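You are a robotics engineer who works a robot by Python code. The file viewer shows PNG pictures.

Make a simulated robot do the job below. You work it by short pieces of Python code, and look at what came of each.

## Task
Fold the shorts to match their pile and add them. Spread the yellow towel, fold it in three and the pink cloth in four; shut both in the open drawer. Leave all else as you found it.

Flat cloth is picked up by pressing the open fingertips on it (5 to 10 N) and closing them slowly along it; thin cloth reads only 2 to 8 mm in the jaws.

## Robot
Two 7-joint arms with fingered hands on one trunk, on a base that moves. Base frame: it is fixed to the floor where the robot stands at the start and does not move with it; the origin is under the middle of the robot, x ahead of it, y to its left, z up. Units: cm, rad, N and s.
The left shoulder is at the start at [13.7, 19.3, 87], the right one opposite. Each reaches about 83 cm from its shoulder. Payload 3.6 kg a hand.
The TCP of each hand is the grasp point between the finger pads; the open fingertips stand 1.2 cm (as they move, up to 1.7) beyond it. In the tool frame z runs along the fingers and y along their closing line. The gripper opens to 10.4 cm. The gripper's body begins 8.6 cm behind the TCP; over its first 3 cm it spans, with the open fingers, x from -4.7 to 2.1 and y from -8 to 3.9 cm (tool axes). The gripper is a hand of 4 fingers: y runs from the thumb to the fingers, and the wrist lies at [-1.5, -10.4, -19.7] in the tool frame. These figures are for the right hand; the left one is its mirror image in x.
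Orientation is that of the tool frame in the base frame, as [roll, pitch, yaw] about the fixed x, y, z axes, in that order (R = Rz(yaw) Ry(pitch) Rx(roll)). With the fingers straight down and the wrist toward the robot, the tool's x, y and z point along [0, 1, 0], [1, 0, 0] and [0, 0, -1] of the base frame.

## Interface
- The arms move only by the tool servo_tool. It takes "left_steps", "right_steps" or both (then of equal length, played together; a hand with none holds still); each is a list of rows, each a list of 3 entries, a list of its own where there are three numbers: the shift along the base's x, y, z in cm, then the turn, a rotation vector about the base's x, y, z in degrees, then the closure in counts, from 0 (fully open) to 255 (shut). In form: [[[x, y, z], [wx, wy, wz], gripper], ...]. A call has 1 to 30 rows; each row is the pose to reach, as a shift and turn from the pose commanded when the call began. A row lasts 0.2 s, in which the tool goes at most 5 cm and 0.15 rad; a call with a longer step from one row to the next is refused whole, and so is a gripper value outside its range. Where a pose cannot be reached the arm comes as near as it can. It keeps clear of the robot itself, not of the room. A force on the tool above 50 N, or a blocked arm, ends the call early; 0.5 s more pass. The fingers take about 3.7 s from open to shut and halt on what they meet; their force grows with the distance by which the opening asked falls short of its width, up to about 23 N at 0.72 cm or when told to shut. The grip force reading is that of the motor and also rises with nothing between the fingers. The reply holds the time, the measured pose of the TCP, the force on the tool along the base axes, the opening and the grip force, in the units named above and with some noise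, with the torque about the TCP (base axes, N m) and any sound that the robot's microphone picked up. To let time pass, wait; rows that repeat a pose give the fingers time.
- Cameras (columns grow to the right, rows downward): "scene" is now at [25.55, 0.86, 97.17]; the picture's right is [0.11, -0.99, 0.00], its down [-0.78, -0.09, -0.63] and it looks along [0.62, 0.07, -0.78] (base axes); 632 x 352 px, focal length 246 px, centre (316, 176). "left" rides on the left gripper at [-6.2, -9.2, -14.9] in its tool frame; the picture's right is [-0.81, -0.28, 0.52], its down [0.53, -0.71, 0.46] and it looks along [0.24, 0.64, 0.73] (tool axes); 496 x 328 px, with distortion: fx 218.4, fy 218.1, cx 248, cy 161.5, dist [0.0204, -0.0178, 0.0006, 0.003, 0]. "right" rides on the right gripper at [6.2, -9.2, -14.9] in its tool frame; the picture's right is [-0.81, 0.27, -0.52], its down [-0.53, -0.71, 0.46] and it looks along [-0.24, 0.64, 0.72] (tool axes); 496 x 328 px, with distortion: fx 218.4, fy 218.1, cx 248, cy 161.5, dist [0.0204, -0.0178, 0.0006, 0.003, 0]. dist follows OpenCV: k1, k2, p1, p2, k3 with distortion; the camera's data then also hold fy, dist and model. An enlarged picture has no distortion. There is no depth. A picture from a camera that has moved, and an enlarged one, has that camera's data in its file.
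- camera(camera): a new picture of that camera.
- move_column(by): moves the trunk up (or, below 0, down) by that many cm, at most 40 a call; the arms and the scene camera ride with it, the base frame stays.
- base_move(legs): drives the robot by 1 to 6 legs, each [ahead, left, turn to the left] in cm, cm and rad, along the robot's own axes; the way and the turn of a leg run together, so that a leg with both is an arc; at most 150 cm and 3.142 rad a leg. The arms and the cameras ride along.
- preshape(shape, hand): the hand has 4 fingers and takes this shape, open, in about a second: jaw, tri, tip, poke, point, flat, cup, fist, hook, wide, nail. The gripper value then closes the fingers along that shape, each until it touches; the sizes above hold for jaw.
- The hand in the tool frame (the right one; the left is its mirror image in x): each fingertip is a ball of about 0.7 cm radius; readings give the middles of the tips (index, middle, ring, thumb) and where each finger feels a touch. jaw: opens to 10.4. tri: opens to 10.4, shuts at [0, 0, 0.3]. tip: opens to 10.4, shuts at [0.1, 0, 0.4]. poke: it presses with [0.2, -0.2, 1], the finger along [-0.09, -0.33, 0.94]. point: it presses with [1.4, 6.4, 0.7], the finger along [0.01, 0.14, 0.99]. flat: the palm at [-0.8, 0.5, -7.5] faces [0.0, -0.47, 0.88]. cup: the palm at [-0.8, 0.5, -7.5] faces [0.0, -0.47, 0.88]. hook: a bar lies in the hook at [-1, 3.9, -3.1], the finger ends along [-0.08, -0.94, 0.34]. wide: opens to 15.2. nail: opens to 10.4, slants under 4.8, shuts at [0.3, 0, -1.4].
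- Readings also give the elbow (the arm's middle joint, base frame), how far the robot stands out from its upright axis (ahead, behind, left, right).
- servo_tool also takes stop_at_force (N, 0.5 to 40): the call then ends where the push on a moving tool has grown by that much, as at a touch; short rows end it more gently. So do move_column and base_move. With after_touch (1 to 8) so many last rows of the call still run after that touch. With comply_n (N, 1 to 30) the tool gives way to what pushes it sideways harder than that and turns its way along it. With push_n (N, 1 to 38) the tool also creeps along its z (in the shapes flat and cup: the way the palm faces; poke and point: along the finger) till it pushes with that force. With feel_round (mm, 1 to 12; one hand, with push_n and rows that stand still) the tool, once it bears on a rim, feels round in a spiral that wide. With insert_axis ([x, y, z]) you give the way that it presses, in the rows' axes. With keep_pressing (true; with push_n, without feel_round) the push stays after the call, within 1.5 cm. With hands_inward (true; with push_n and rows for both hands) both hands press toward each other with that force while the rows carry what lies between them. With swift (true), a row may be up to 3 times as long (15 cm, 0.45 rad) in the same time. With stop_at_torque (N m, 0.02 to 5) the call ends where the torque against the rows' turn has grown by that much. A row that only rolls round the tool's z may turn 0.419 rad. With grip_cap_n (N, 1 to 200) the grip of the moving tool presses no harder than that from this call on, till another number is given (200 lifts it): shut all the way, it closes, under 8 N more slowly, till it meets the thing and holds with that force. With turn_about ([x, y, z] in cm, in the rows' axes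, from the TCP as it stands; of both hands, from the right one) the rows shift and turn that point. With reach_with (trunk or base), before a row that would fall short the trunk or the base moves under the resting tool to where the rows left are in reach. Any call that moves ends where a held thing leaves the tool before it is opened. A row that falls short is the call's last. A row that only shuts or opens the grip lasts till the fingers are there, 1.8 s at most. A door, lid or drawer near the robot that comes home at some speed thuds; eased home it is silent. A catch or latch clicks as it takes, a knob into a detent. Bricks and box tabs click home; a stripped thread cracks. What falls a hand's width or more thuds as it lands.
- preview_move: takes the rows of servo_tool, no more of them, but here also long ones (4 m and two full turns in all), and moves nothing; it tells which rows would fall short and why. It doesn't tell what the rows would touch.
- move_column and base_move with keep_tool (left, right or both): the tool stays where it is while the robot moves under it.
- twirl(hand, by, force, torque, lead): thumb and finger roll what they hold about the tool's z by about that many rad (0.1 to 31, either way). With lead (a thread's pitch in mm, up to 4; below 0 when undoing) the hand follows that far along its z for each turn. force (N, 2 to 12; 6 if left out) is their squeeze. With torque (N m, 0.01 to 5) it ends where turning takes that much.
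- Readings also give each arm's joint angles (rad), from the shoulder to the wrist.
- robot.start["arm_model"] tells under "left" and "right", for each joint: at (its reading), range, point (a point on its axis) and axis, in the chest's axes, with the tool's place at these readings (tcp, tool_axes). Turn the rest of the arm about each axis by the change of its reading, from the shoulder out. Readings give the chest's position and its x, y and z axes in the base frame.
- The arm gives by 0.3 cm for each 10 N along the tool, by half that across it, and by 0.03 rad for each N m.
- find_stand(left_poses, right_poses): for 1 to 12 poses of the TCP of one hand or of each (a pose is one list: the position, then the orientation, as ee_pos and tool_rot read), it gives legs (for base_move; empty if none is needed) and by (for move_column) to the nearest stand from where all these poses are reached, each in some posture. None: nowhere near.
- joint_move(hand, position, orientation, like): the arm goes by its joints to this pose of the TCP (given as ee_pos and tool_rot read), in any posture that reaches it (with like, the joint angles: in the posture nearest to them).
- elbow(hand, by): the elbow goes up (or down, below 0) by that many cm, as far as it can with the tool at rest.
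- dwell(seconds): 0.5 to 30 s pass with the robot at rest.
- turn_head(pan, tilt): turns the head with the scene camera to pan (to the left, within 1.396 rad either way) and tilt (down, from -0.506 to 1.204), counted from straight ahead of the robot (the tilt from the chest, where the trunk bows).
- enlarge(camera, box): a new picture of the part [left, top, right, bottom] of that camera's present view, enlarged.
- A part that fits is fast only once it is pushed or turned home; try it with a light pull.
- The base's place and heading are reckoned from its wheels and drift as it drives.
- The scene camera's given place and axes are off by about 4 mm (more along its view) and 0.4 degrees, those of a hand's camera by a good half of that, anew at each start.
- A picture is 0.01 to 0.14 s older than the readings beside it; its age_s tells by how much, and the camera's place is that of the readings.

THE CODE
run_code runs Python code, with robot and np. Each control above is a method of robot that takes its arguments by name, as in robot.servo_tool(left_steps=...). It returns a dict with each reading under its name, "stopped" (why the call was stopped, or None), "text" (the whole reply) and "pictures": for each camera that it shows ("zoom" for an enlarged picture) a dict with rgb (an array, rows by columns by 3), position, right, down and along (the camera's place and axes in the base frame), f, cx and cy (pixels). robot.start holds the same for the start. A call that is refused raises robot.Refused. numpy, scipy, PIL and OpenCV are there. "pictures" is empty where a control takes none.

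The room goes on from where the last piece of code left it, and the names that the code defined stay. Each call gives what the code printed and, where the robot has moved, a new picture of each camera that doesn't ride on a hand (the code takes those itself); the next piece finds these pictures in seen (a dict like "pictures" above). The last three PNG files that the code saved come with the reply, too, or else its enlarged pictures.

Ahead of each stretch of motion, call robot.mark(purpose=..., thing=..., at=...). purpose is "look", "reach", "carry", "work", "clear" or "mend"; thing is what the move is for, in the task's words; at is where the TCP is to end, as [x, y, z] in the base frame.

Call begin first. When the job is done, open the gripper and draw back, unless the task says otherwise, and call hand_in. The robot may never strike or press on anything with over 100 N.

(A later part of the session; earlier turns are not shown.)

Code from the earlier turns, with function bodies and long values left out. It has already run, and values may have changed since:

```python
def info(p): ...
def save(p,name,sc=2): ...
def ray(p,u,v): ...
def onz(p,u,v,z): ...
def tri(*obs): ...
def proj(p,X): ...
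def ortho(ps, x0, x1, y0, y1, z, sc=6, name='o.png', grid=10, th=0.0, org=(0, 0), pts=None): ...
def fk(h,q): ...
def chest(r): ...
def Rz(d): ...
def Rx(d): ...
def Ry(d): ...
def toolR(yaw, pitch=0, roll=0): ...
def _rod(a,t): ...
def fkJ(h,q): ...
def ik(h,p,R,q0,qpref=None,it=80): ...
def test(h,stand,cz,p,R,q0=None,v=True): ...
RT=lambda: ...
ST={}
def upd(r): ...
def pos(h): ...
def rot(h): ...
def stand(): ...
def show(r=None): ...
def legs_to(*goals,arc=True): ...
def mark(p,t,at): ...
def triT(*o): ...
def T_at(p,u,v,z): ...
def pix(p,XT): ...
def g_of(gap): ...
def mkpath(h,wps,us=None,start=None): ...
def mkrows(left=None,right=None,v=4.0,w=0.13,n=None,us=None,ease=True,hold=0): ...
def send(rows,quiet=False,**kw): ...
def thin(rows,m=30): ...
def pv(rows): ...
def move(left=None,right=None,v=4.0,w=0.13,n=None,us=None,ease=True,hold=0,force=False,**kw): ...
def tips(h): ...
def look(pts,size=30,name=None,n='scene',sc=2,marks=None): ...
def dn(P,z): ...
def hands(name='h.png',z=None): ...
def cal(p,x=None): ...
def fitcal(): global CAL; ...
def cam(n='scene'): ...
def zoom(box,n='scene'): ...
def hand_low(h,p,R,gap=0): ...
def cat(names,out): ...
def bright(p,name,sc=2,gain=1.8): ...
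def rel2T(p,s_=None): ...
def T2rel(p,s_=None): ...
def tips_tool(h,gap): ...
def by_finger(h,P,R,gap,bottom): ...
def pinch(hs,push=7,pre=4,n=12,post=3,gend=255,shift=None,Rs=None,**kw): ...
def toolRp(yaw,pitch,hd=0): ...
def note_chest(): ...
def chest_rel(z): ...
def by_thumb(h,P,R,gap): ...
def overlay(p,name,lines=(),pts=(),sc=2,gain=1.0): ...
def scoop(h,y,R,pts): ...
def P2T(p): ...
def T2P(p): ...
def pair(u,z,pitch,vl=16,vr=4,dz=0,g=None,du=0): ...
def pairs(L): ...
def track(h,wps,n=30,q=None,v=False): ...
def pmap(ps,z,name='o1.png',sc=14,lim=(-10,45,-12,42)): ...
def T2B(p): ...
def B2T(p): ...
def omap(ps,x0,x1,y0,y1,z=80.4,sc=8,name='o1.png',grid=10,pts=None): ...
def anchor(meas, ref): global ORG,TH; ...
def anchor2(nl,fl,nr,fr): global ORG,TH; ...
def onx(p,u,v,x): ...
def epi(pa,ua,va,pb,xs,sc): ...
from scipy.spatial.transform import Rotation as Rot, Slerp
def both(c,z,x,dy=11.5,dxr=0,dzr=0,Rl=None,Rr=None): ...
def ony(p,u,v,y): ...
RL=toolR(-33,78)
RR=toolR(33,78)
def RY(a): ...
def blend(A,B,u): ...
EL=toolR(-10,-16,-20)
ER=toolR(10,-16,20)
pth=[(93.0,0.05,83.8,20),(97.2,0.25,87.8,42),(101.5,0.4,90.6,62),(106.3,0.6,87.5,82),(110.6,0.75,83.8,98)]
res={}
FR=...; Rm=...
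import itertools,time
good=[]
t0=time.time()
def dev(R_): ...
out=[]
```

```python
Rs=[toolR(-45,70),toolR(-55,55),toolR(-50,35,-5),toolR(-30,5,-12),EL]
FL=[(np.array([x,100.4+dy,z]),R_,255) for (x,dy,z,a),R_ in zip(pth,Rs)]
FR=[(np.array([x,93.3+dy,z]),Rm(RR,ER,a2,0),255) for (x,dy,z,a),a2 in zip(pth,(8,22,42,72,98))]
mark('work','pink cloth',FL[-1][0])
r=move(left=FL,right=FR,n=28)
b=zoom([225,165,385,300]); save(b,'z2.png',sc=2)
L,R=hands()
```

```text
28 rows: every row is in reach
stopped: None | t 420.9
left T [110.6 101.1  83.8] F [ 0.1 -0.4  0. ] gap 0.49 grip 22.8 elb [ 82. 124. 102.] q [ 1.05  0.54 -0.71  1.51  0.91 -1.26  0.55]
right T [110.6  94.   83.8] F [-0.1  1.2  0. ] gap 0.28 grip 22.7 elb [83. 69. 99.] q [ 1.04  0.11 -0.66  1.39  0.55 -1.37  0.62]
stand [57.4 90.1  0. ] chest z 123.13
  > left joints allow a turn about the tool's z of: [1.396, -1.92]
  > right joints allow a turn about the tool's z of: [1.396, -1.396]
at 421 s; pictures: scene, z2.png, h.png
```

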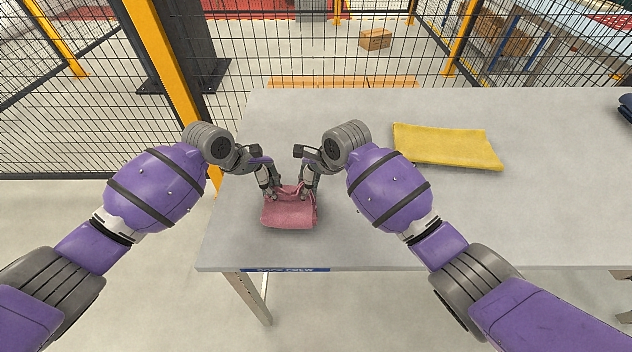

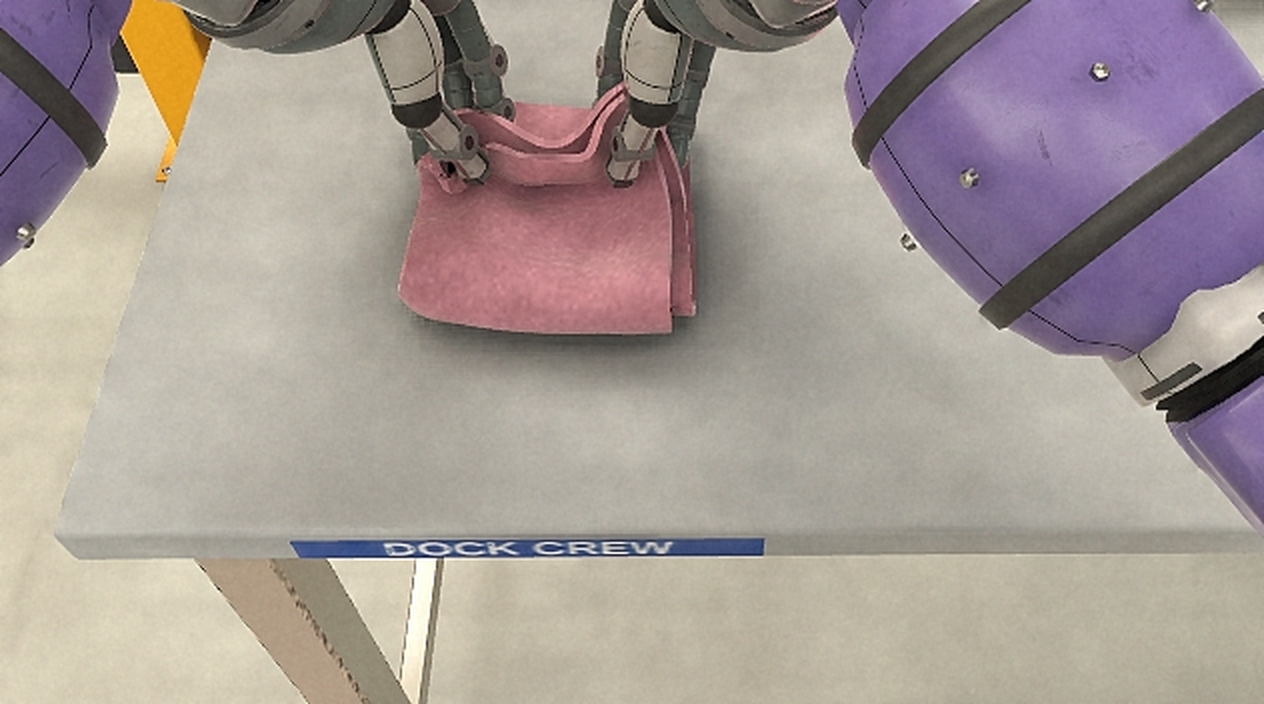

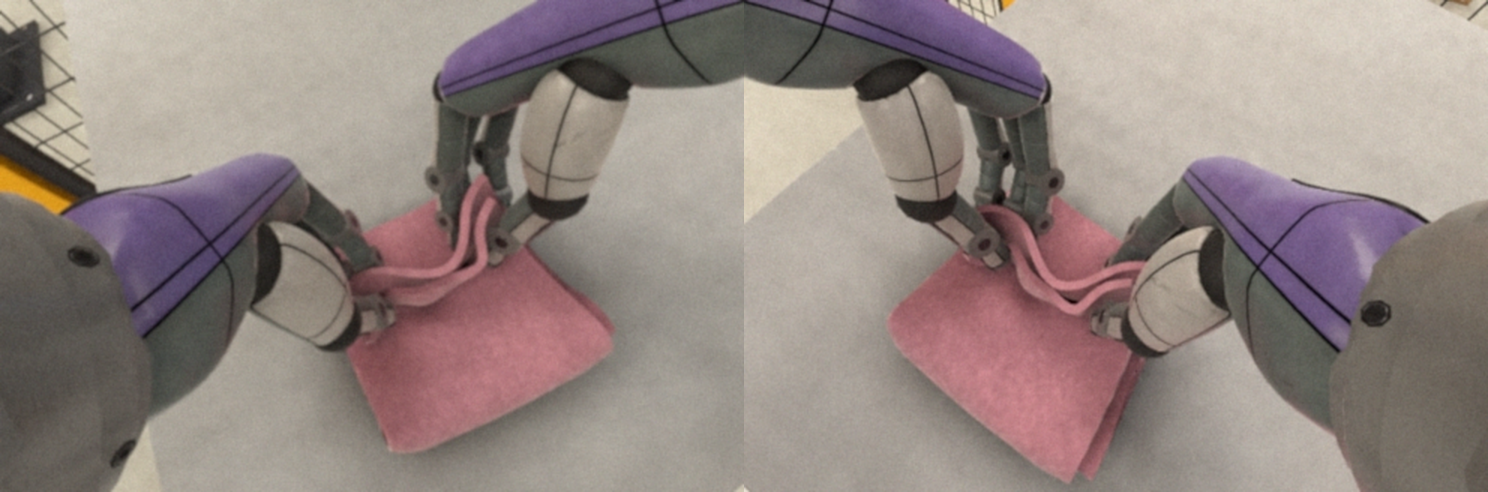

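```python
print('crease',T_at(b,560/2,333/2,81.5).round(1),T_at(b,430/2,318/2,81.5).round(1),triT((b,671/2,331/2),(R,(1075-744)/1.5,483/1.5),(L,612/1.5,345/1.5)))
print('far',T_at(b,550/2,105/2,80.7).round(1))
print('hem top outer',triT((b,575/2,156/2),(L,440/1.5,300/1.5)),'inner',triT((b,545/2,143/2),(L,420/1.5,275/1.5)))
a=zoom([210,150,350,250],'left'); save(a,'z1.png',sc=2)
e=zoom([270,178,330,212]); save(e,'z2.png',sc=2)
```

```text
crease [102.2  96.7  81.5] [103.  102.7  81.5] (array([102.4,  91.3,  81.7]), [0.37, 0.16, 0.39])
far [116.2  98.2  80.7]
hem top outer (array([109.4,  97.1,  84.4]), [1.04, 1.04]) inner (array([110.8,  97.9,  84.2]), [0.25, 0.25])
at 421 s; pictures: z1.png, z2.png
```

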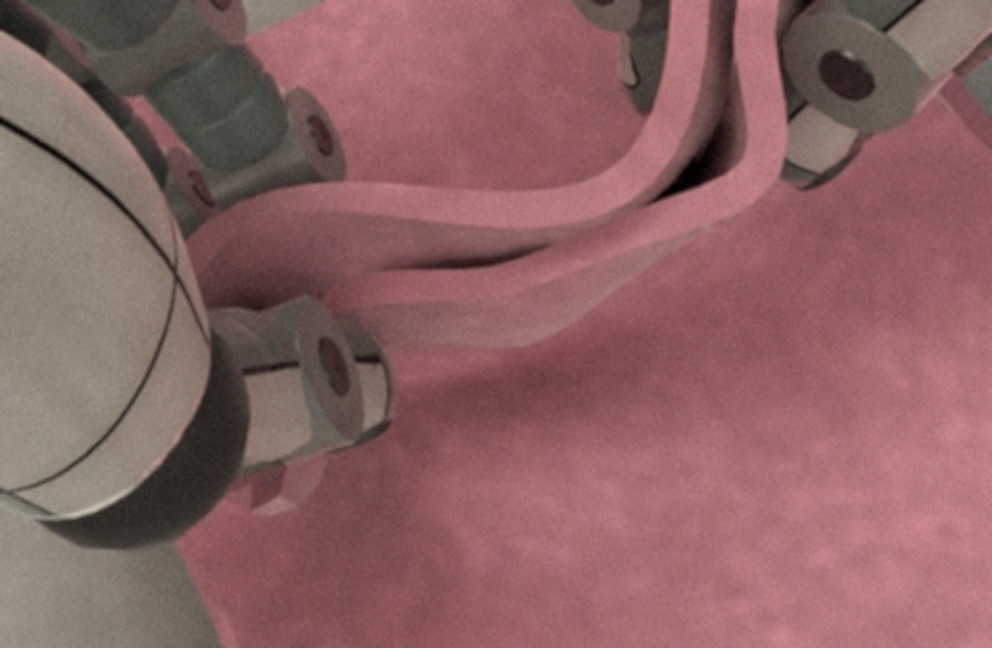

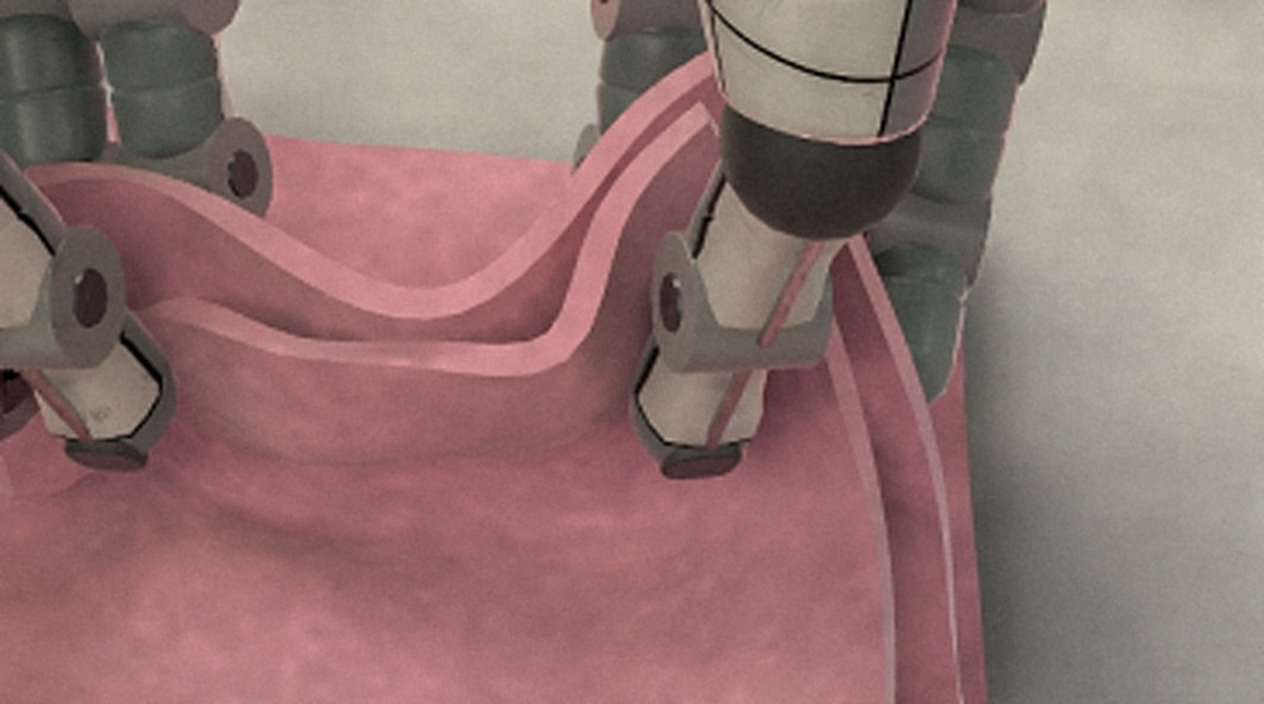

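```python
EL2=toolR(-8,-26,-20); ER2=toolR(8,-26,20); g=g_of(4.2)
mark('clear','pink cloth',(108,110,93))
r=move(left=[((112.4,101.6,83.7),EL2,255),((114.2,101.7,83.7),EL2,g_of(2.4)),((115.8,101.9,84.8),EL2,g),((115,104,89.5),toolR(-15,-12,-15),g),((107,111,94),toolR(-25,10,-5),g)],
       right=[((112.4,93.7,83.7),ER2,255),((114.2,93.6,83.7),ER2,g_of(2.4)),((115.8,93.5,84.8),ER2,g),((114,92.5,89.5),toolR(8,-12,12),g),((103,92,91),toolR(5,8,0),g_of(5))],us=[0.16,0.38,0.52,0.7,1],n=25,ease=False)
b=zoom([225,165,385,300]); save(b,'z2.png',sc=2)
L,R=hands()
```

```text
25 rows: every row is in reach
stopped: None | t 426.3
left T [107. 111.  94.] F [ 0.1  0.3 -0.1] gap 3.99 grip 0.0 elb [ 72. 135. 107.] q [ 0.79  1.03 -0.49  2.05  0.98 -0.94  0.28]
right T [102.9  92.   91. ] F [-0.3  0.1  0. ] gap 4.97 grip 0.1 elb [80. 66. 96.] q [ 0.92  0.25 -0.96  2.08 -0.04 -1.68  0.91]
stand [57.4 90.1  0. ] chest z 123.14
  > left joints allow a turn about the tool's z of: [3.316, -1.396]
  > right joints allow a turn about the tool's z of: [1.047, -4.363]
at 426 s; pictures: scene, z2.png, h.png
```

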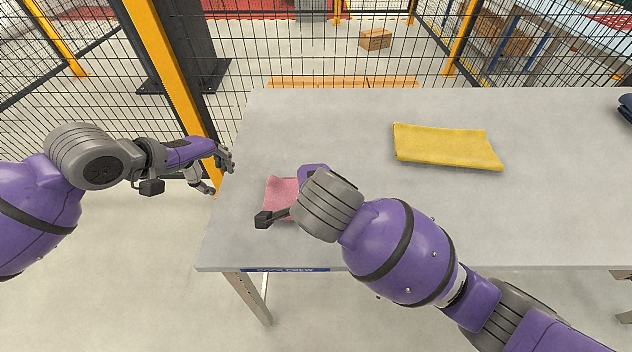

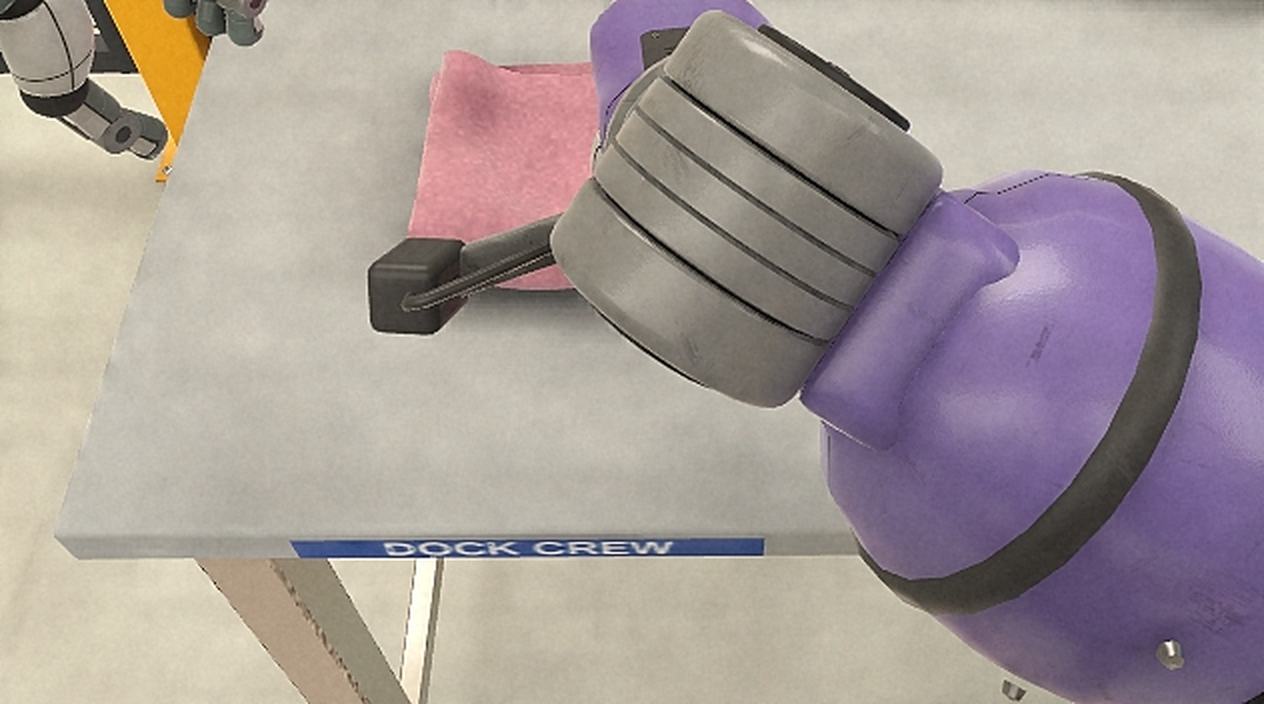

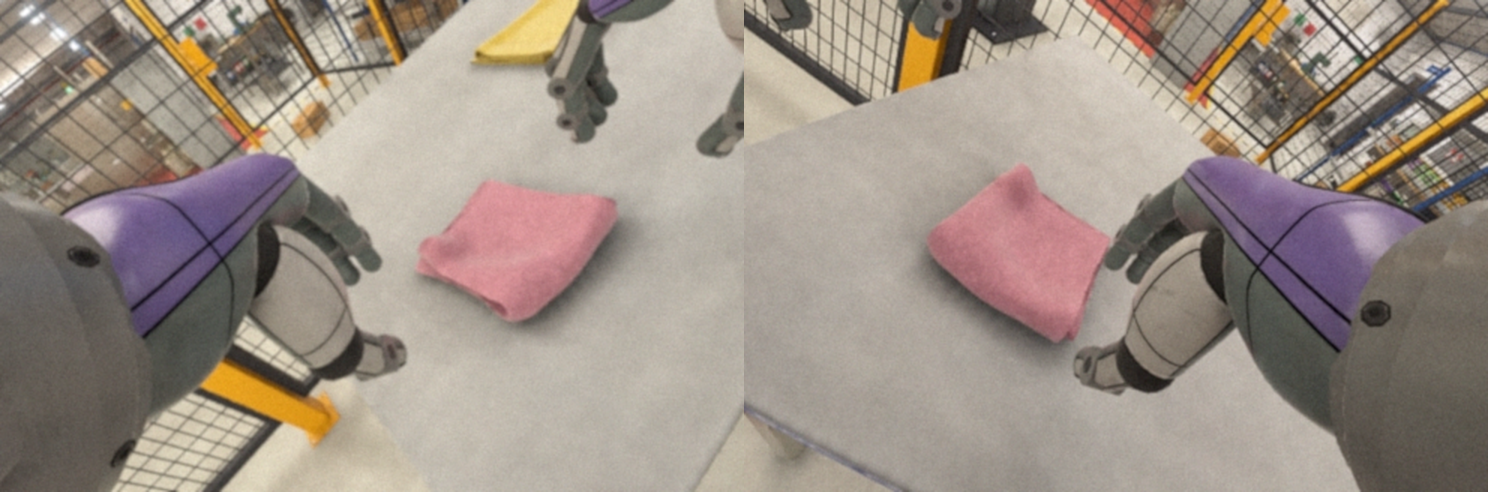

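```python
a=zoom([265,105,425,225],'left'); save(a,'z1.png',sc=2)
d=zoom([110,100,270,240],'right'); save(d,'z2.png',sc=2)
omap([d],98,124,85,110,z=82,sc=26,grid=5)
```

```text
at 426 s; pictures: z1.png, z2.png, o1.png
```

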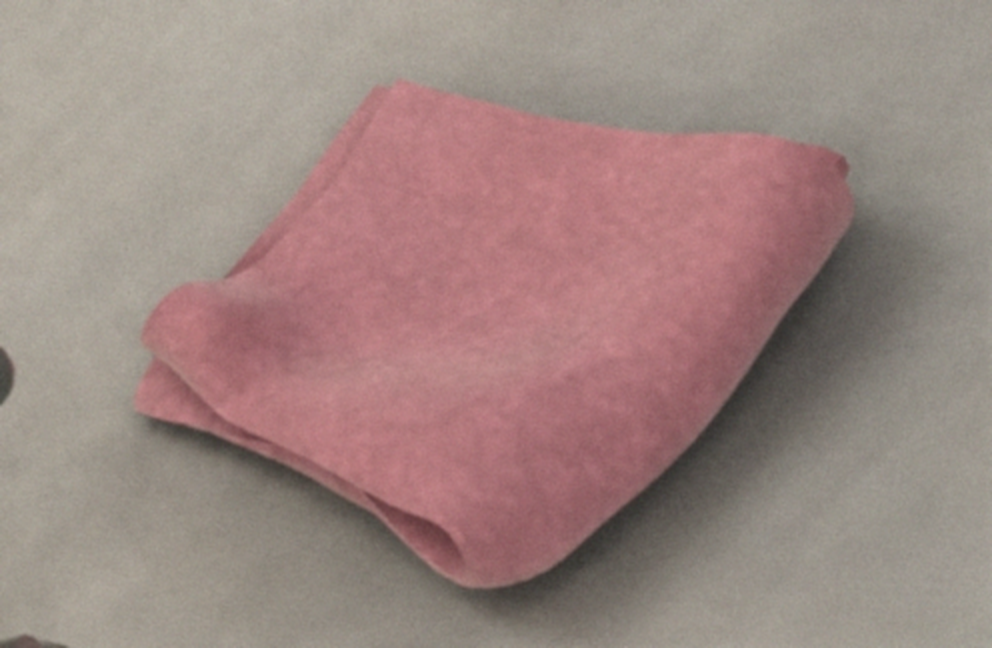

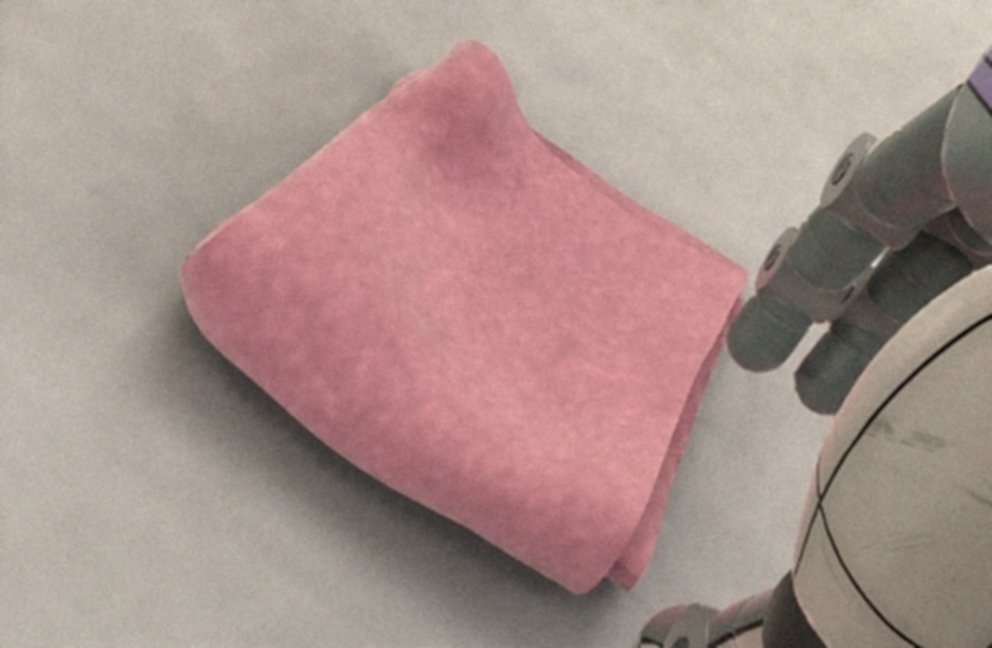

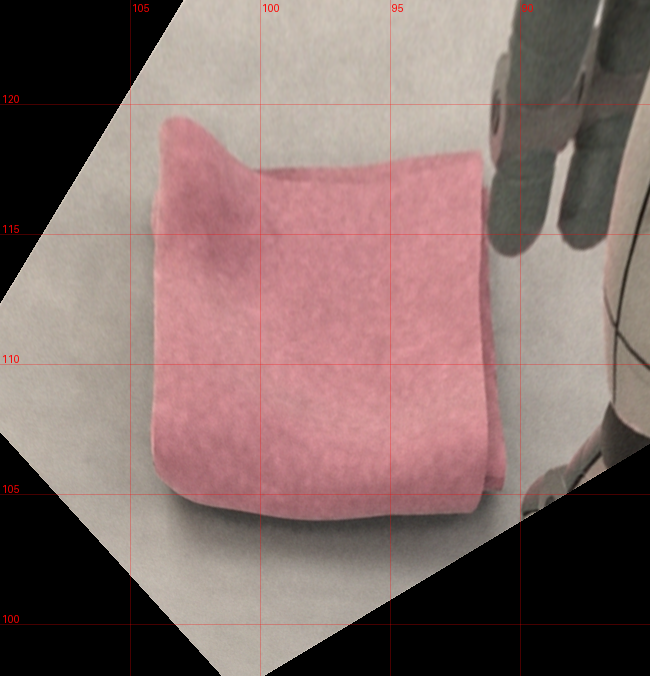

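```python
RR=toolR(0,13); gp=5.6
tr=by_thumb('right',np.array([102.6,97.9,80.6]),RR,gp); print(tr,(tr+tips_tool('right',gp)@RR.T).round(1))
mark('reach','pink cloth',tr)
r=move(right=[(tr+[-0.2,-1,6],RR,g_of(gp)),(tr+[0,0,2.5],RR,g_of(gp))],n=7)
r=move(right=[(tr,RR,None)],n=4,ease=False,stop_at_force=2.5)
print(tips('right').round(1),ST['right_touch'] if 'right_touch' in ST else None)
L,R=hands()
```

```text
[106.05149447  97.9         81.65341631] [[109.5  98.5  82.1]
 [109.6  96.8  82.1]
 [109.6  95.2  82.5]
 [102.6  97.9  80.6]]
7 rows: every row is in reach
stopped: None | t 428.1
left T [107. 111.  94.] F [ 0.   0.4 -0.1] gap 3.99 grip 0.0 elb [ 72. 135. 107.] q [ 0.79  1.03 -0.49  2.05  0.98 -0.94  0.29]
right T [106.1  97.9  84.1] F [ 0.1  0.5 -0.3] gap 5.53 grip 0.0 elb [79. 71. 96.] q [ 0.9   0.09 -1.09  1.71 -0.3  -1.46  1.1 ]
stand [57.4 90.1  0. ] chest z 123.12
  > right joints allow a turn about the tool's z of: [1.047, -3.84]
4 rows: every row is in reach
stopped: stopped in row 4 (right hand): the force on the tool changed by as much as was asked; the commanded pose now lies on the row's line, as far along as the tool got | t 429.9
left T [106.9 111.   94. ] F [-0.   0.5 -0.2] gap 3.99 grip 0.2 elb [ 72. 136. 107.] q [ 0.79  1.03 -0.49  2.05  0.98 -0.94  0.29]
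right T [106.1  97.9  82. ] F [-0.1 -0.5  1.9] gap 5.74 grip 0.0 elb [79. 71. 95.] q [ 0.89  0.09 -1.11  1.66 -0.3  -1.41  1.14]
stand [57.4 90.1  0. ] chest z 123.1
  > right_touch: [-, -, -, [0.41, -4.0, 1.2]]
  > right joints allow a turn about the tool's z of: [1.047, -3.316]
  > stopped in row 4 (right hand): the force on the tool changed by as much as was asked; the commanded pose now lies on the row's line, as far along as the tool got
[[109.5  98.5  82.4]
 [109.6  96.8  82.4]
 [109.6  95.   82.6]
 [102.6  97.9  80.9]] [None, None, None, [0.41, -4.0, 1.2]]
at 430 s; pictures: scene, h.png
```

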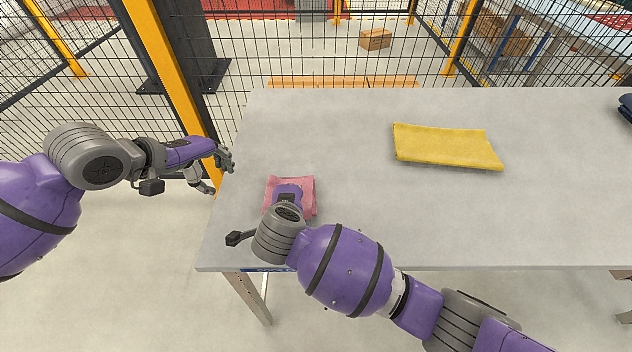

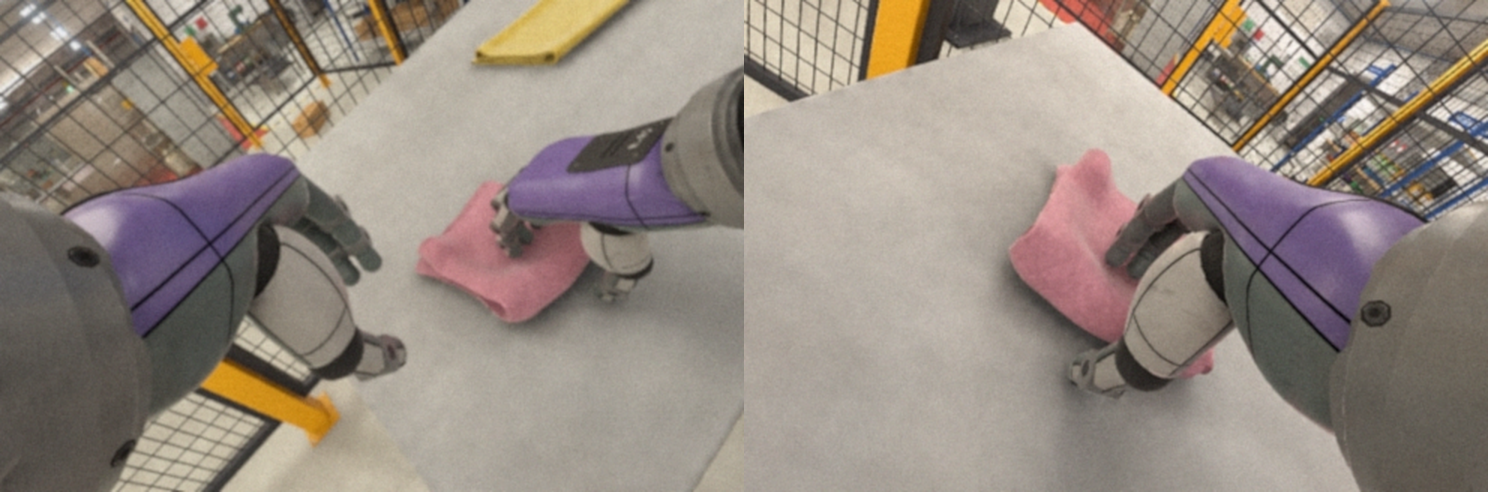

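```python
r=pinch(['right'],push=4,pre=1,n=12,post=3,shift={'right':(2.0,0,0)},Rs={'right':toolR(0,22)})
print(ST['right_fingertips'])
a=zoom([265,105,425,225],'left'); save(a,'z1.png',sc=2)
d=zoom([160,110,330,260],'right'); save(d,'z2.png',sc=2)
```

```text
stopped: None | t 433.6
left T [106.9 111.   94. ] F [-0.1  0.6 -0.1] gap 3.99 grip 0.0 elb [ 72. 136. 107.] q [ 0.79  1.03 -0.49  2.05  0.98 -0.94  0.29]
right T [108.1  97.9  82. ] F [-0.1  1.3  4.4] gap 1.12 grip 22.9 elb [78. 70. 95.] q [ 0.88  0.1  -1.16  1.6  -0.48 -1.3   1.24]
stand [57.4 90.1  0. ] chest z 123.1
  > left_mean force: [-0.23, 0.45, -0.17]
  > right_mean force: [-0.99, 0.66, 4.39]
  > right joints allow a turn about the tool's z of: [1.047, -1.571]
[[0.4, 1.25, 0.4], [-1.07, 1.23, 0.3], [-2.76, 0.94, 0.02], [0.1, -0.97, 0.15]]
at 434 s; pictures: scene, z1.png, z2.png
```

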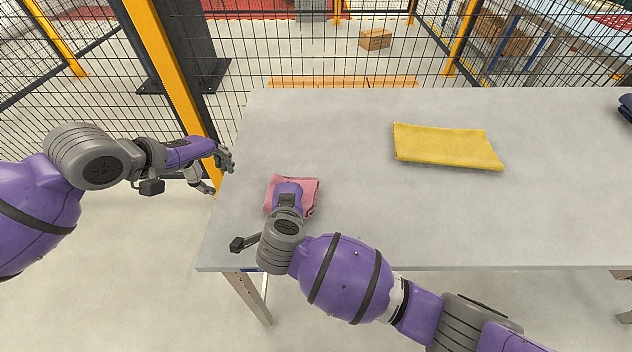

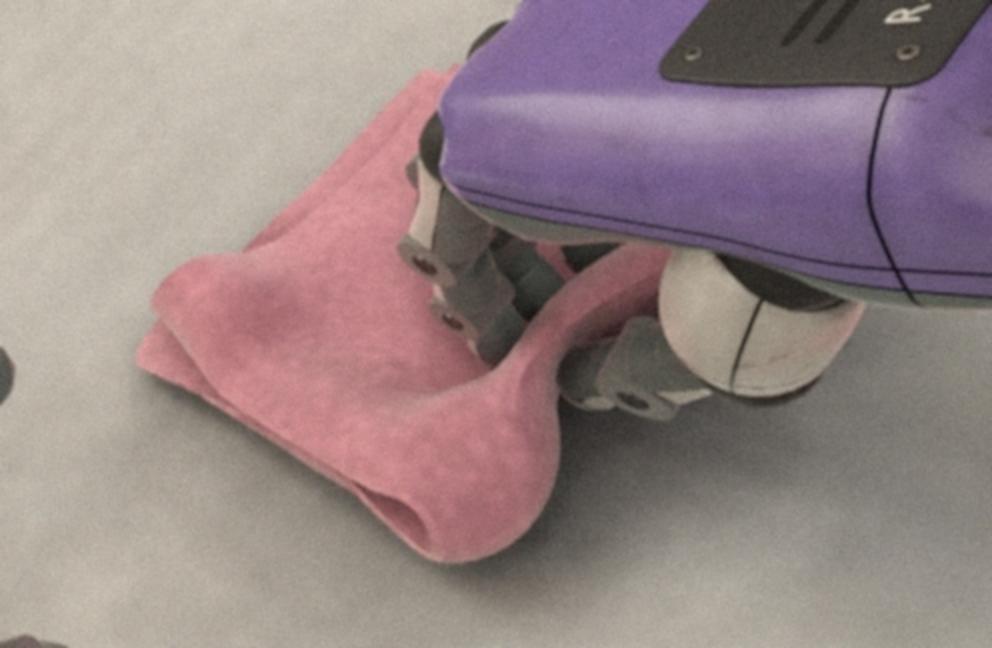

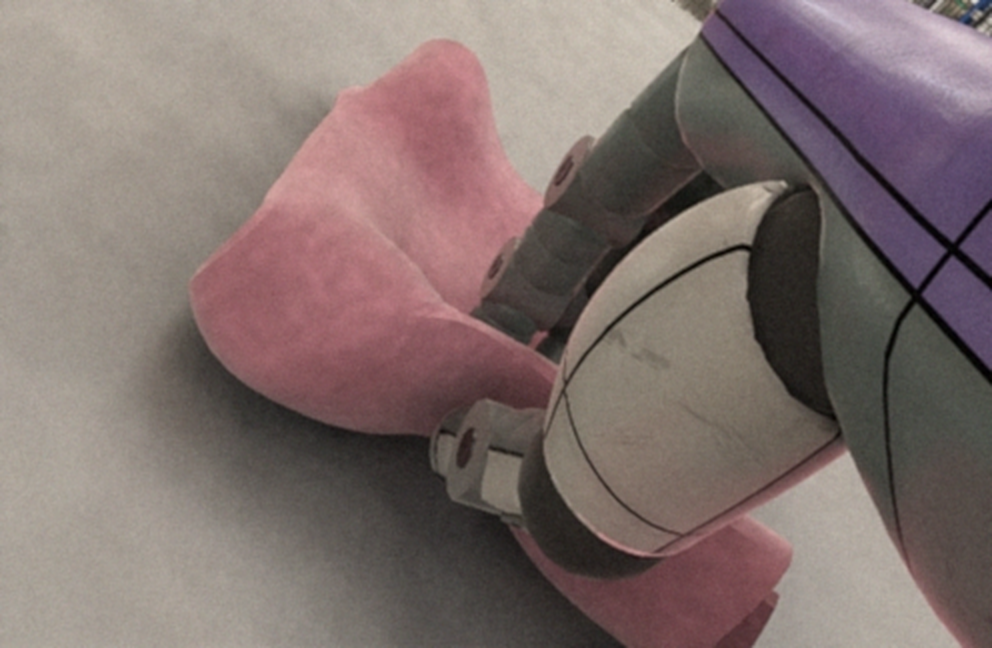

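```python
mark('carry','pink cloth',(101,76,97))
r=move(right=[((110,97.9,88),toolR(0,20),255),((109,95,95),toolR(0,18),255),((101,76,97),toolR(0,15),255)],
       left=[((106,111.5,94.5),toolR(-25,11,-4),None),((104,112,95),toolR(-23,12,-3),None),((99,112,97),toolR(-20,15),None)],n=16)
p=cam('scene'); save(p,'s.png')
L,R=hands()
```

```text
16 rows: every row is in reach
stopped: None | t 437.3
left T [ 99.1 111.9  97. ] F [ 0.1  0.4 -0.2] gap 3.99 grip 0.1 elb [ 65. 139. 114.] q [ 0.31  1.31 -0.19  2.46  0.63 -0.86  0.75]
right T [101.   75.9  96.8] F [-0.1  0.  -0.8] gap 0.63 grip 23.4 elb [ 73.  52. 100.] q [ 0.74  0.7  -0.62  2.48  0.14 -1.62  0.9 ]
stand [57.4 90.1  0. ] chest z 123.15
  > left joints allow a turn about the tool's z of: [0.349, -0.175]
  > right joints allow a turn about the tool's z of: [0.524, -4.712]
at 439 s; pictures: scene, s.png, h.png
```

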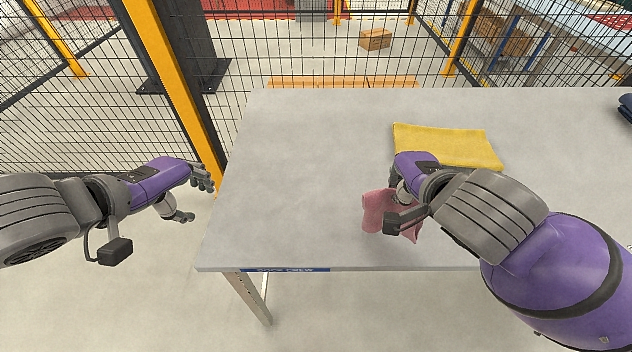

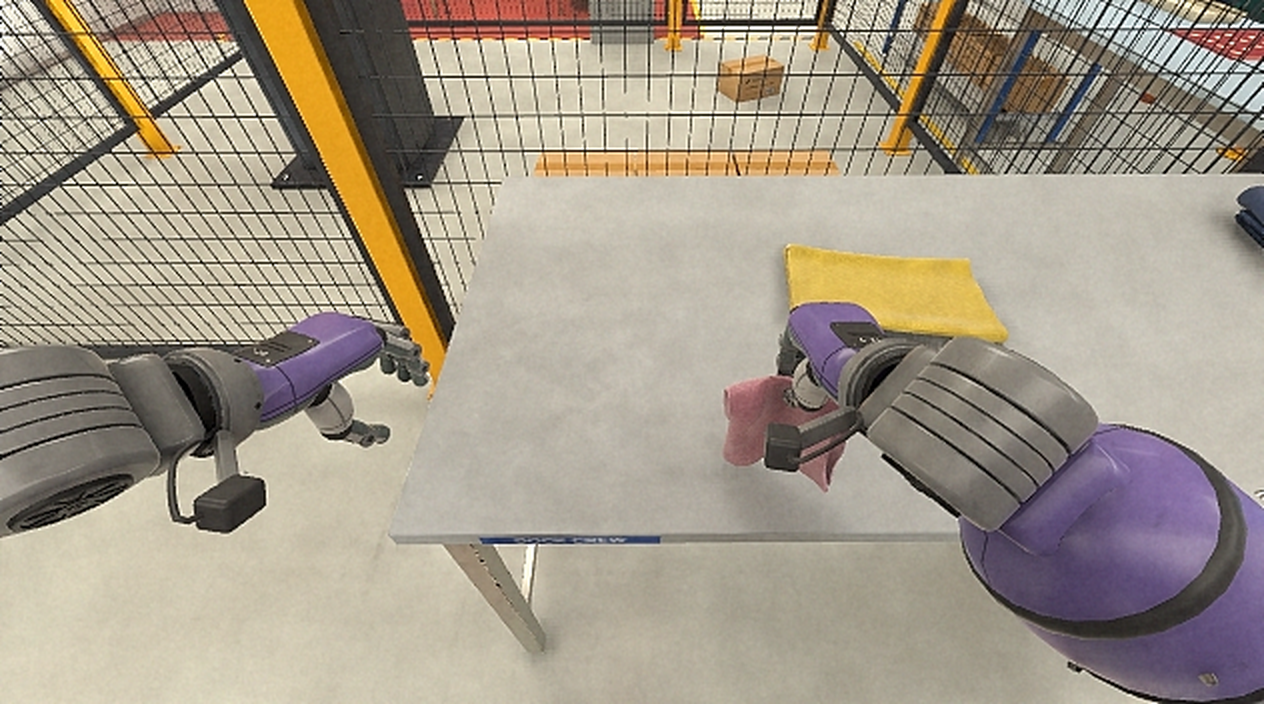

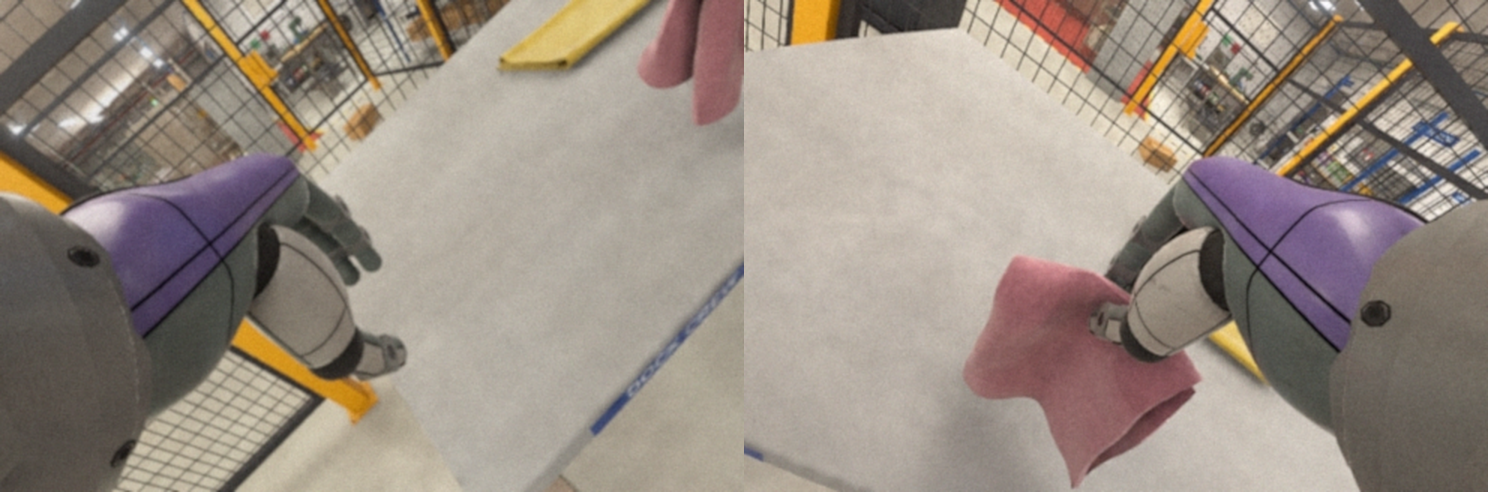

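```python
mark('carry','pink cloth',(80,-33,97))
lg=legs_to((36,55,0),(35,-19,0)); print(lg)
r=robot.base_move(legs=lg); upd(r); show(r)
p=cam('scene'); save(p,'s.png')
L,R=hands()
```

```text
[[-21.37, -35.06, -0.0007], [-1.0, -74.0, 0.0]]
stopped: None | t 449.5
left T [77.3  4.6 97. ] F [-0.3  0.4  0. ] gap 3.99 grip 0.0 elb [ 43.  32. 114.] q [ 0.31  1.31 -0.18  2.46  0.63 -0.86  0.75]
right T [ 79.7 -31.4  96.9] F [-0.1 -0.1 -0.1] gap 0.63 grip 23.2 elb [ 52. -56. 100.] q [ 0.74  0.7  -0.62  2.48  0.14 -1.62  0.9 ]
stand [ 36.1 -17.4   0.5] chest z 123.15
at 451 s; pictures: scene, s.png, h.png
```

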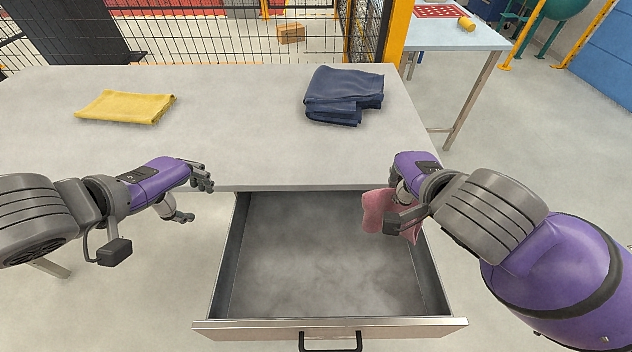

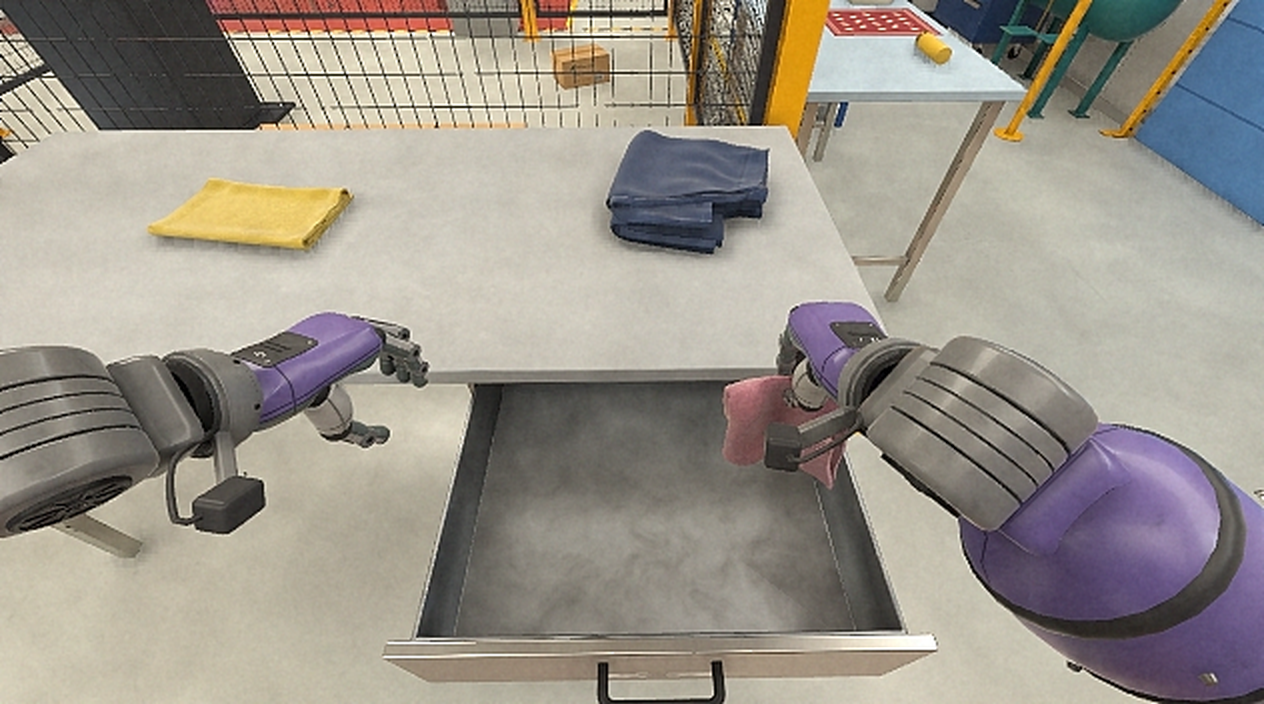

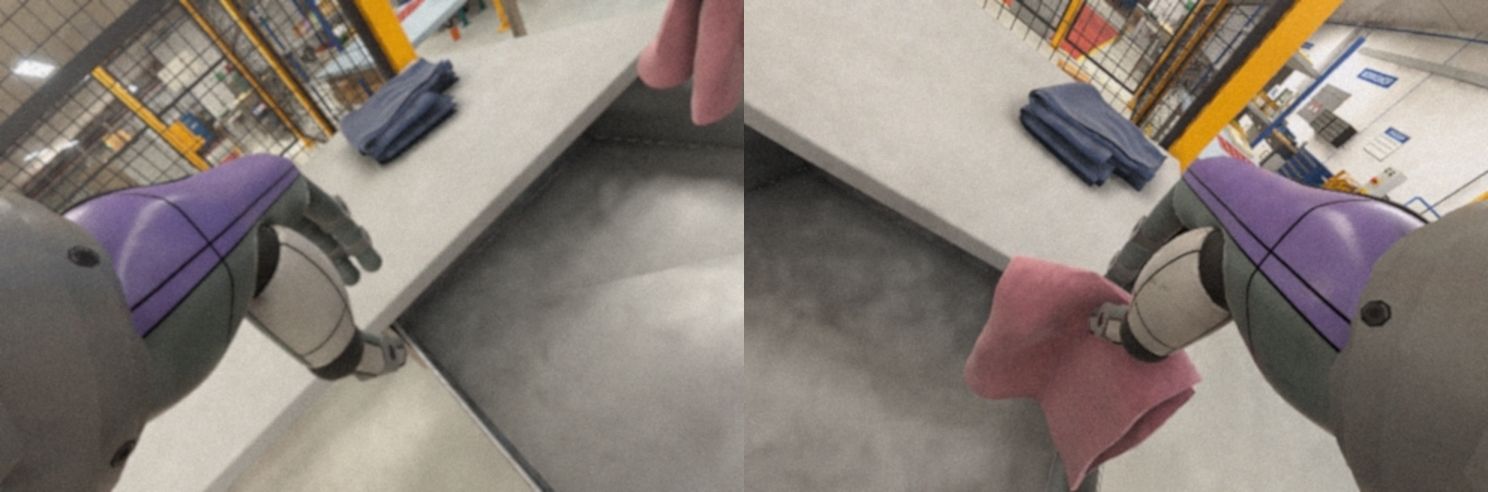

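```python
a=zoom([180,170,300,352]); bright(a,'z1.png',sc=2,gain=1.5)
b=zoom([340,200,500,352]); bright(b,'z2.png',sc=2,gain=1.5)
for u,v in [(440,371),(760,369),(60,131),(780,126),(787,126),(860,280)]: print(T_at(p,u/2,v/2,80).round(1))
for u,v in [(440,384),(720,381)]: print(T_at(p,u/2,v/2,77).round(1))
for z in (76.5,75,73):
    print(z,[T_at(p,u/2,v/2,z).round(1).tolist() for u,v in [(473,387),(417,637),(843,455),(904,632),(384,657),(937,651)]])
for z in (66,65,64,63,62):
    print(z,[T_at(p,u/2,v/2,z).round(1).tolist() for u,v in [(503,387),(457,635),(820,490),(857,630)]])
c=zoom([290,55,400,135]); save(c,'z3.png',sc=2)
```

```text
[94.9 10.6 80. ]
[ 95.6 -34.4  80. ]
[168.8 123.   80. ]
[171.8 -51.4  80. ]
[171.8 -53.   80. ]
[114.8 -54.   80. ]
[94.9 11.5 77. ]
[ 95.8 -29.2  77. ]
76.5 [[94.8, 6.8, 76.5], [62.6, 5.3, 76.5], [84.1, -44.0, 76.5], [63.6, -44.7, 76.5], [60.8, 8.1, 76.5], [61.9, -47.4, 76.5]]
75 [[95.9, 7.4, 75.0], [62.9, 5.9, 75.0], [84.9, -44.7, 75.0], [63.9, -45.4, 75.0], [61.1, 8.8, 75.0], [62.2, -48.2, 75.0]]
73 [[97.4, 8.3, 73.0], [63.3, 6.7, 73.0], [86.1, -45.6, 73.0], [64.4, -46.4, 73.0], [61.4, 9.7, 73.0], [62.6, -49.3, 73.0]]
66 [[102.8, 6.0, 66.0], [64.9, 4.6, 66.0], [84.3, -44.0, 66.0], [66.0, -44.1, 66.0]]
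65 [[103.5, 6.3, 65.0], [65.1, 5.0, 65.0], [84.7, -44.4, 65.0], [66.2, -44.5, 65.0]]
64 [[104.3, 6.7, 64.0], [65.3, 5.3, 64.0], [85.2, -44.8, 64.0], [66.4, -44.9, 64.0]]
63 [[105.0, 7.0, 63.0], [65.5, 5.6, 63.0], [85.7, -45.2, 63.0], [66.6, -45.3, 63.0]]
62 [[105.8, 7.4, 62.0], [65.7, 5.9, 62.0], [86.2, -45.6, 62.0], [66.9, -45.7, 62.0]]
at 451 s; pictures: z1.png, z2.png, z3.png
```

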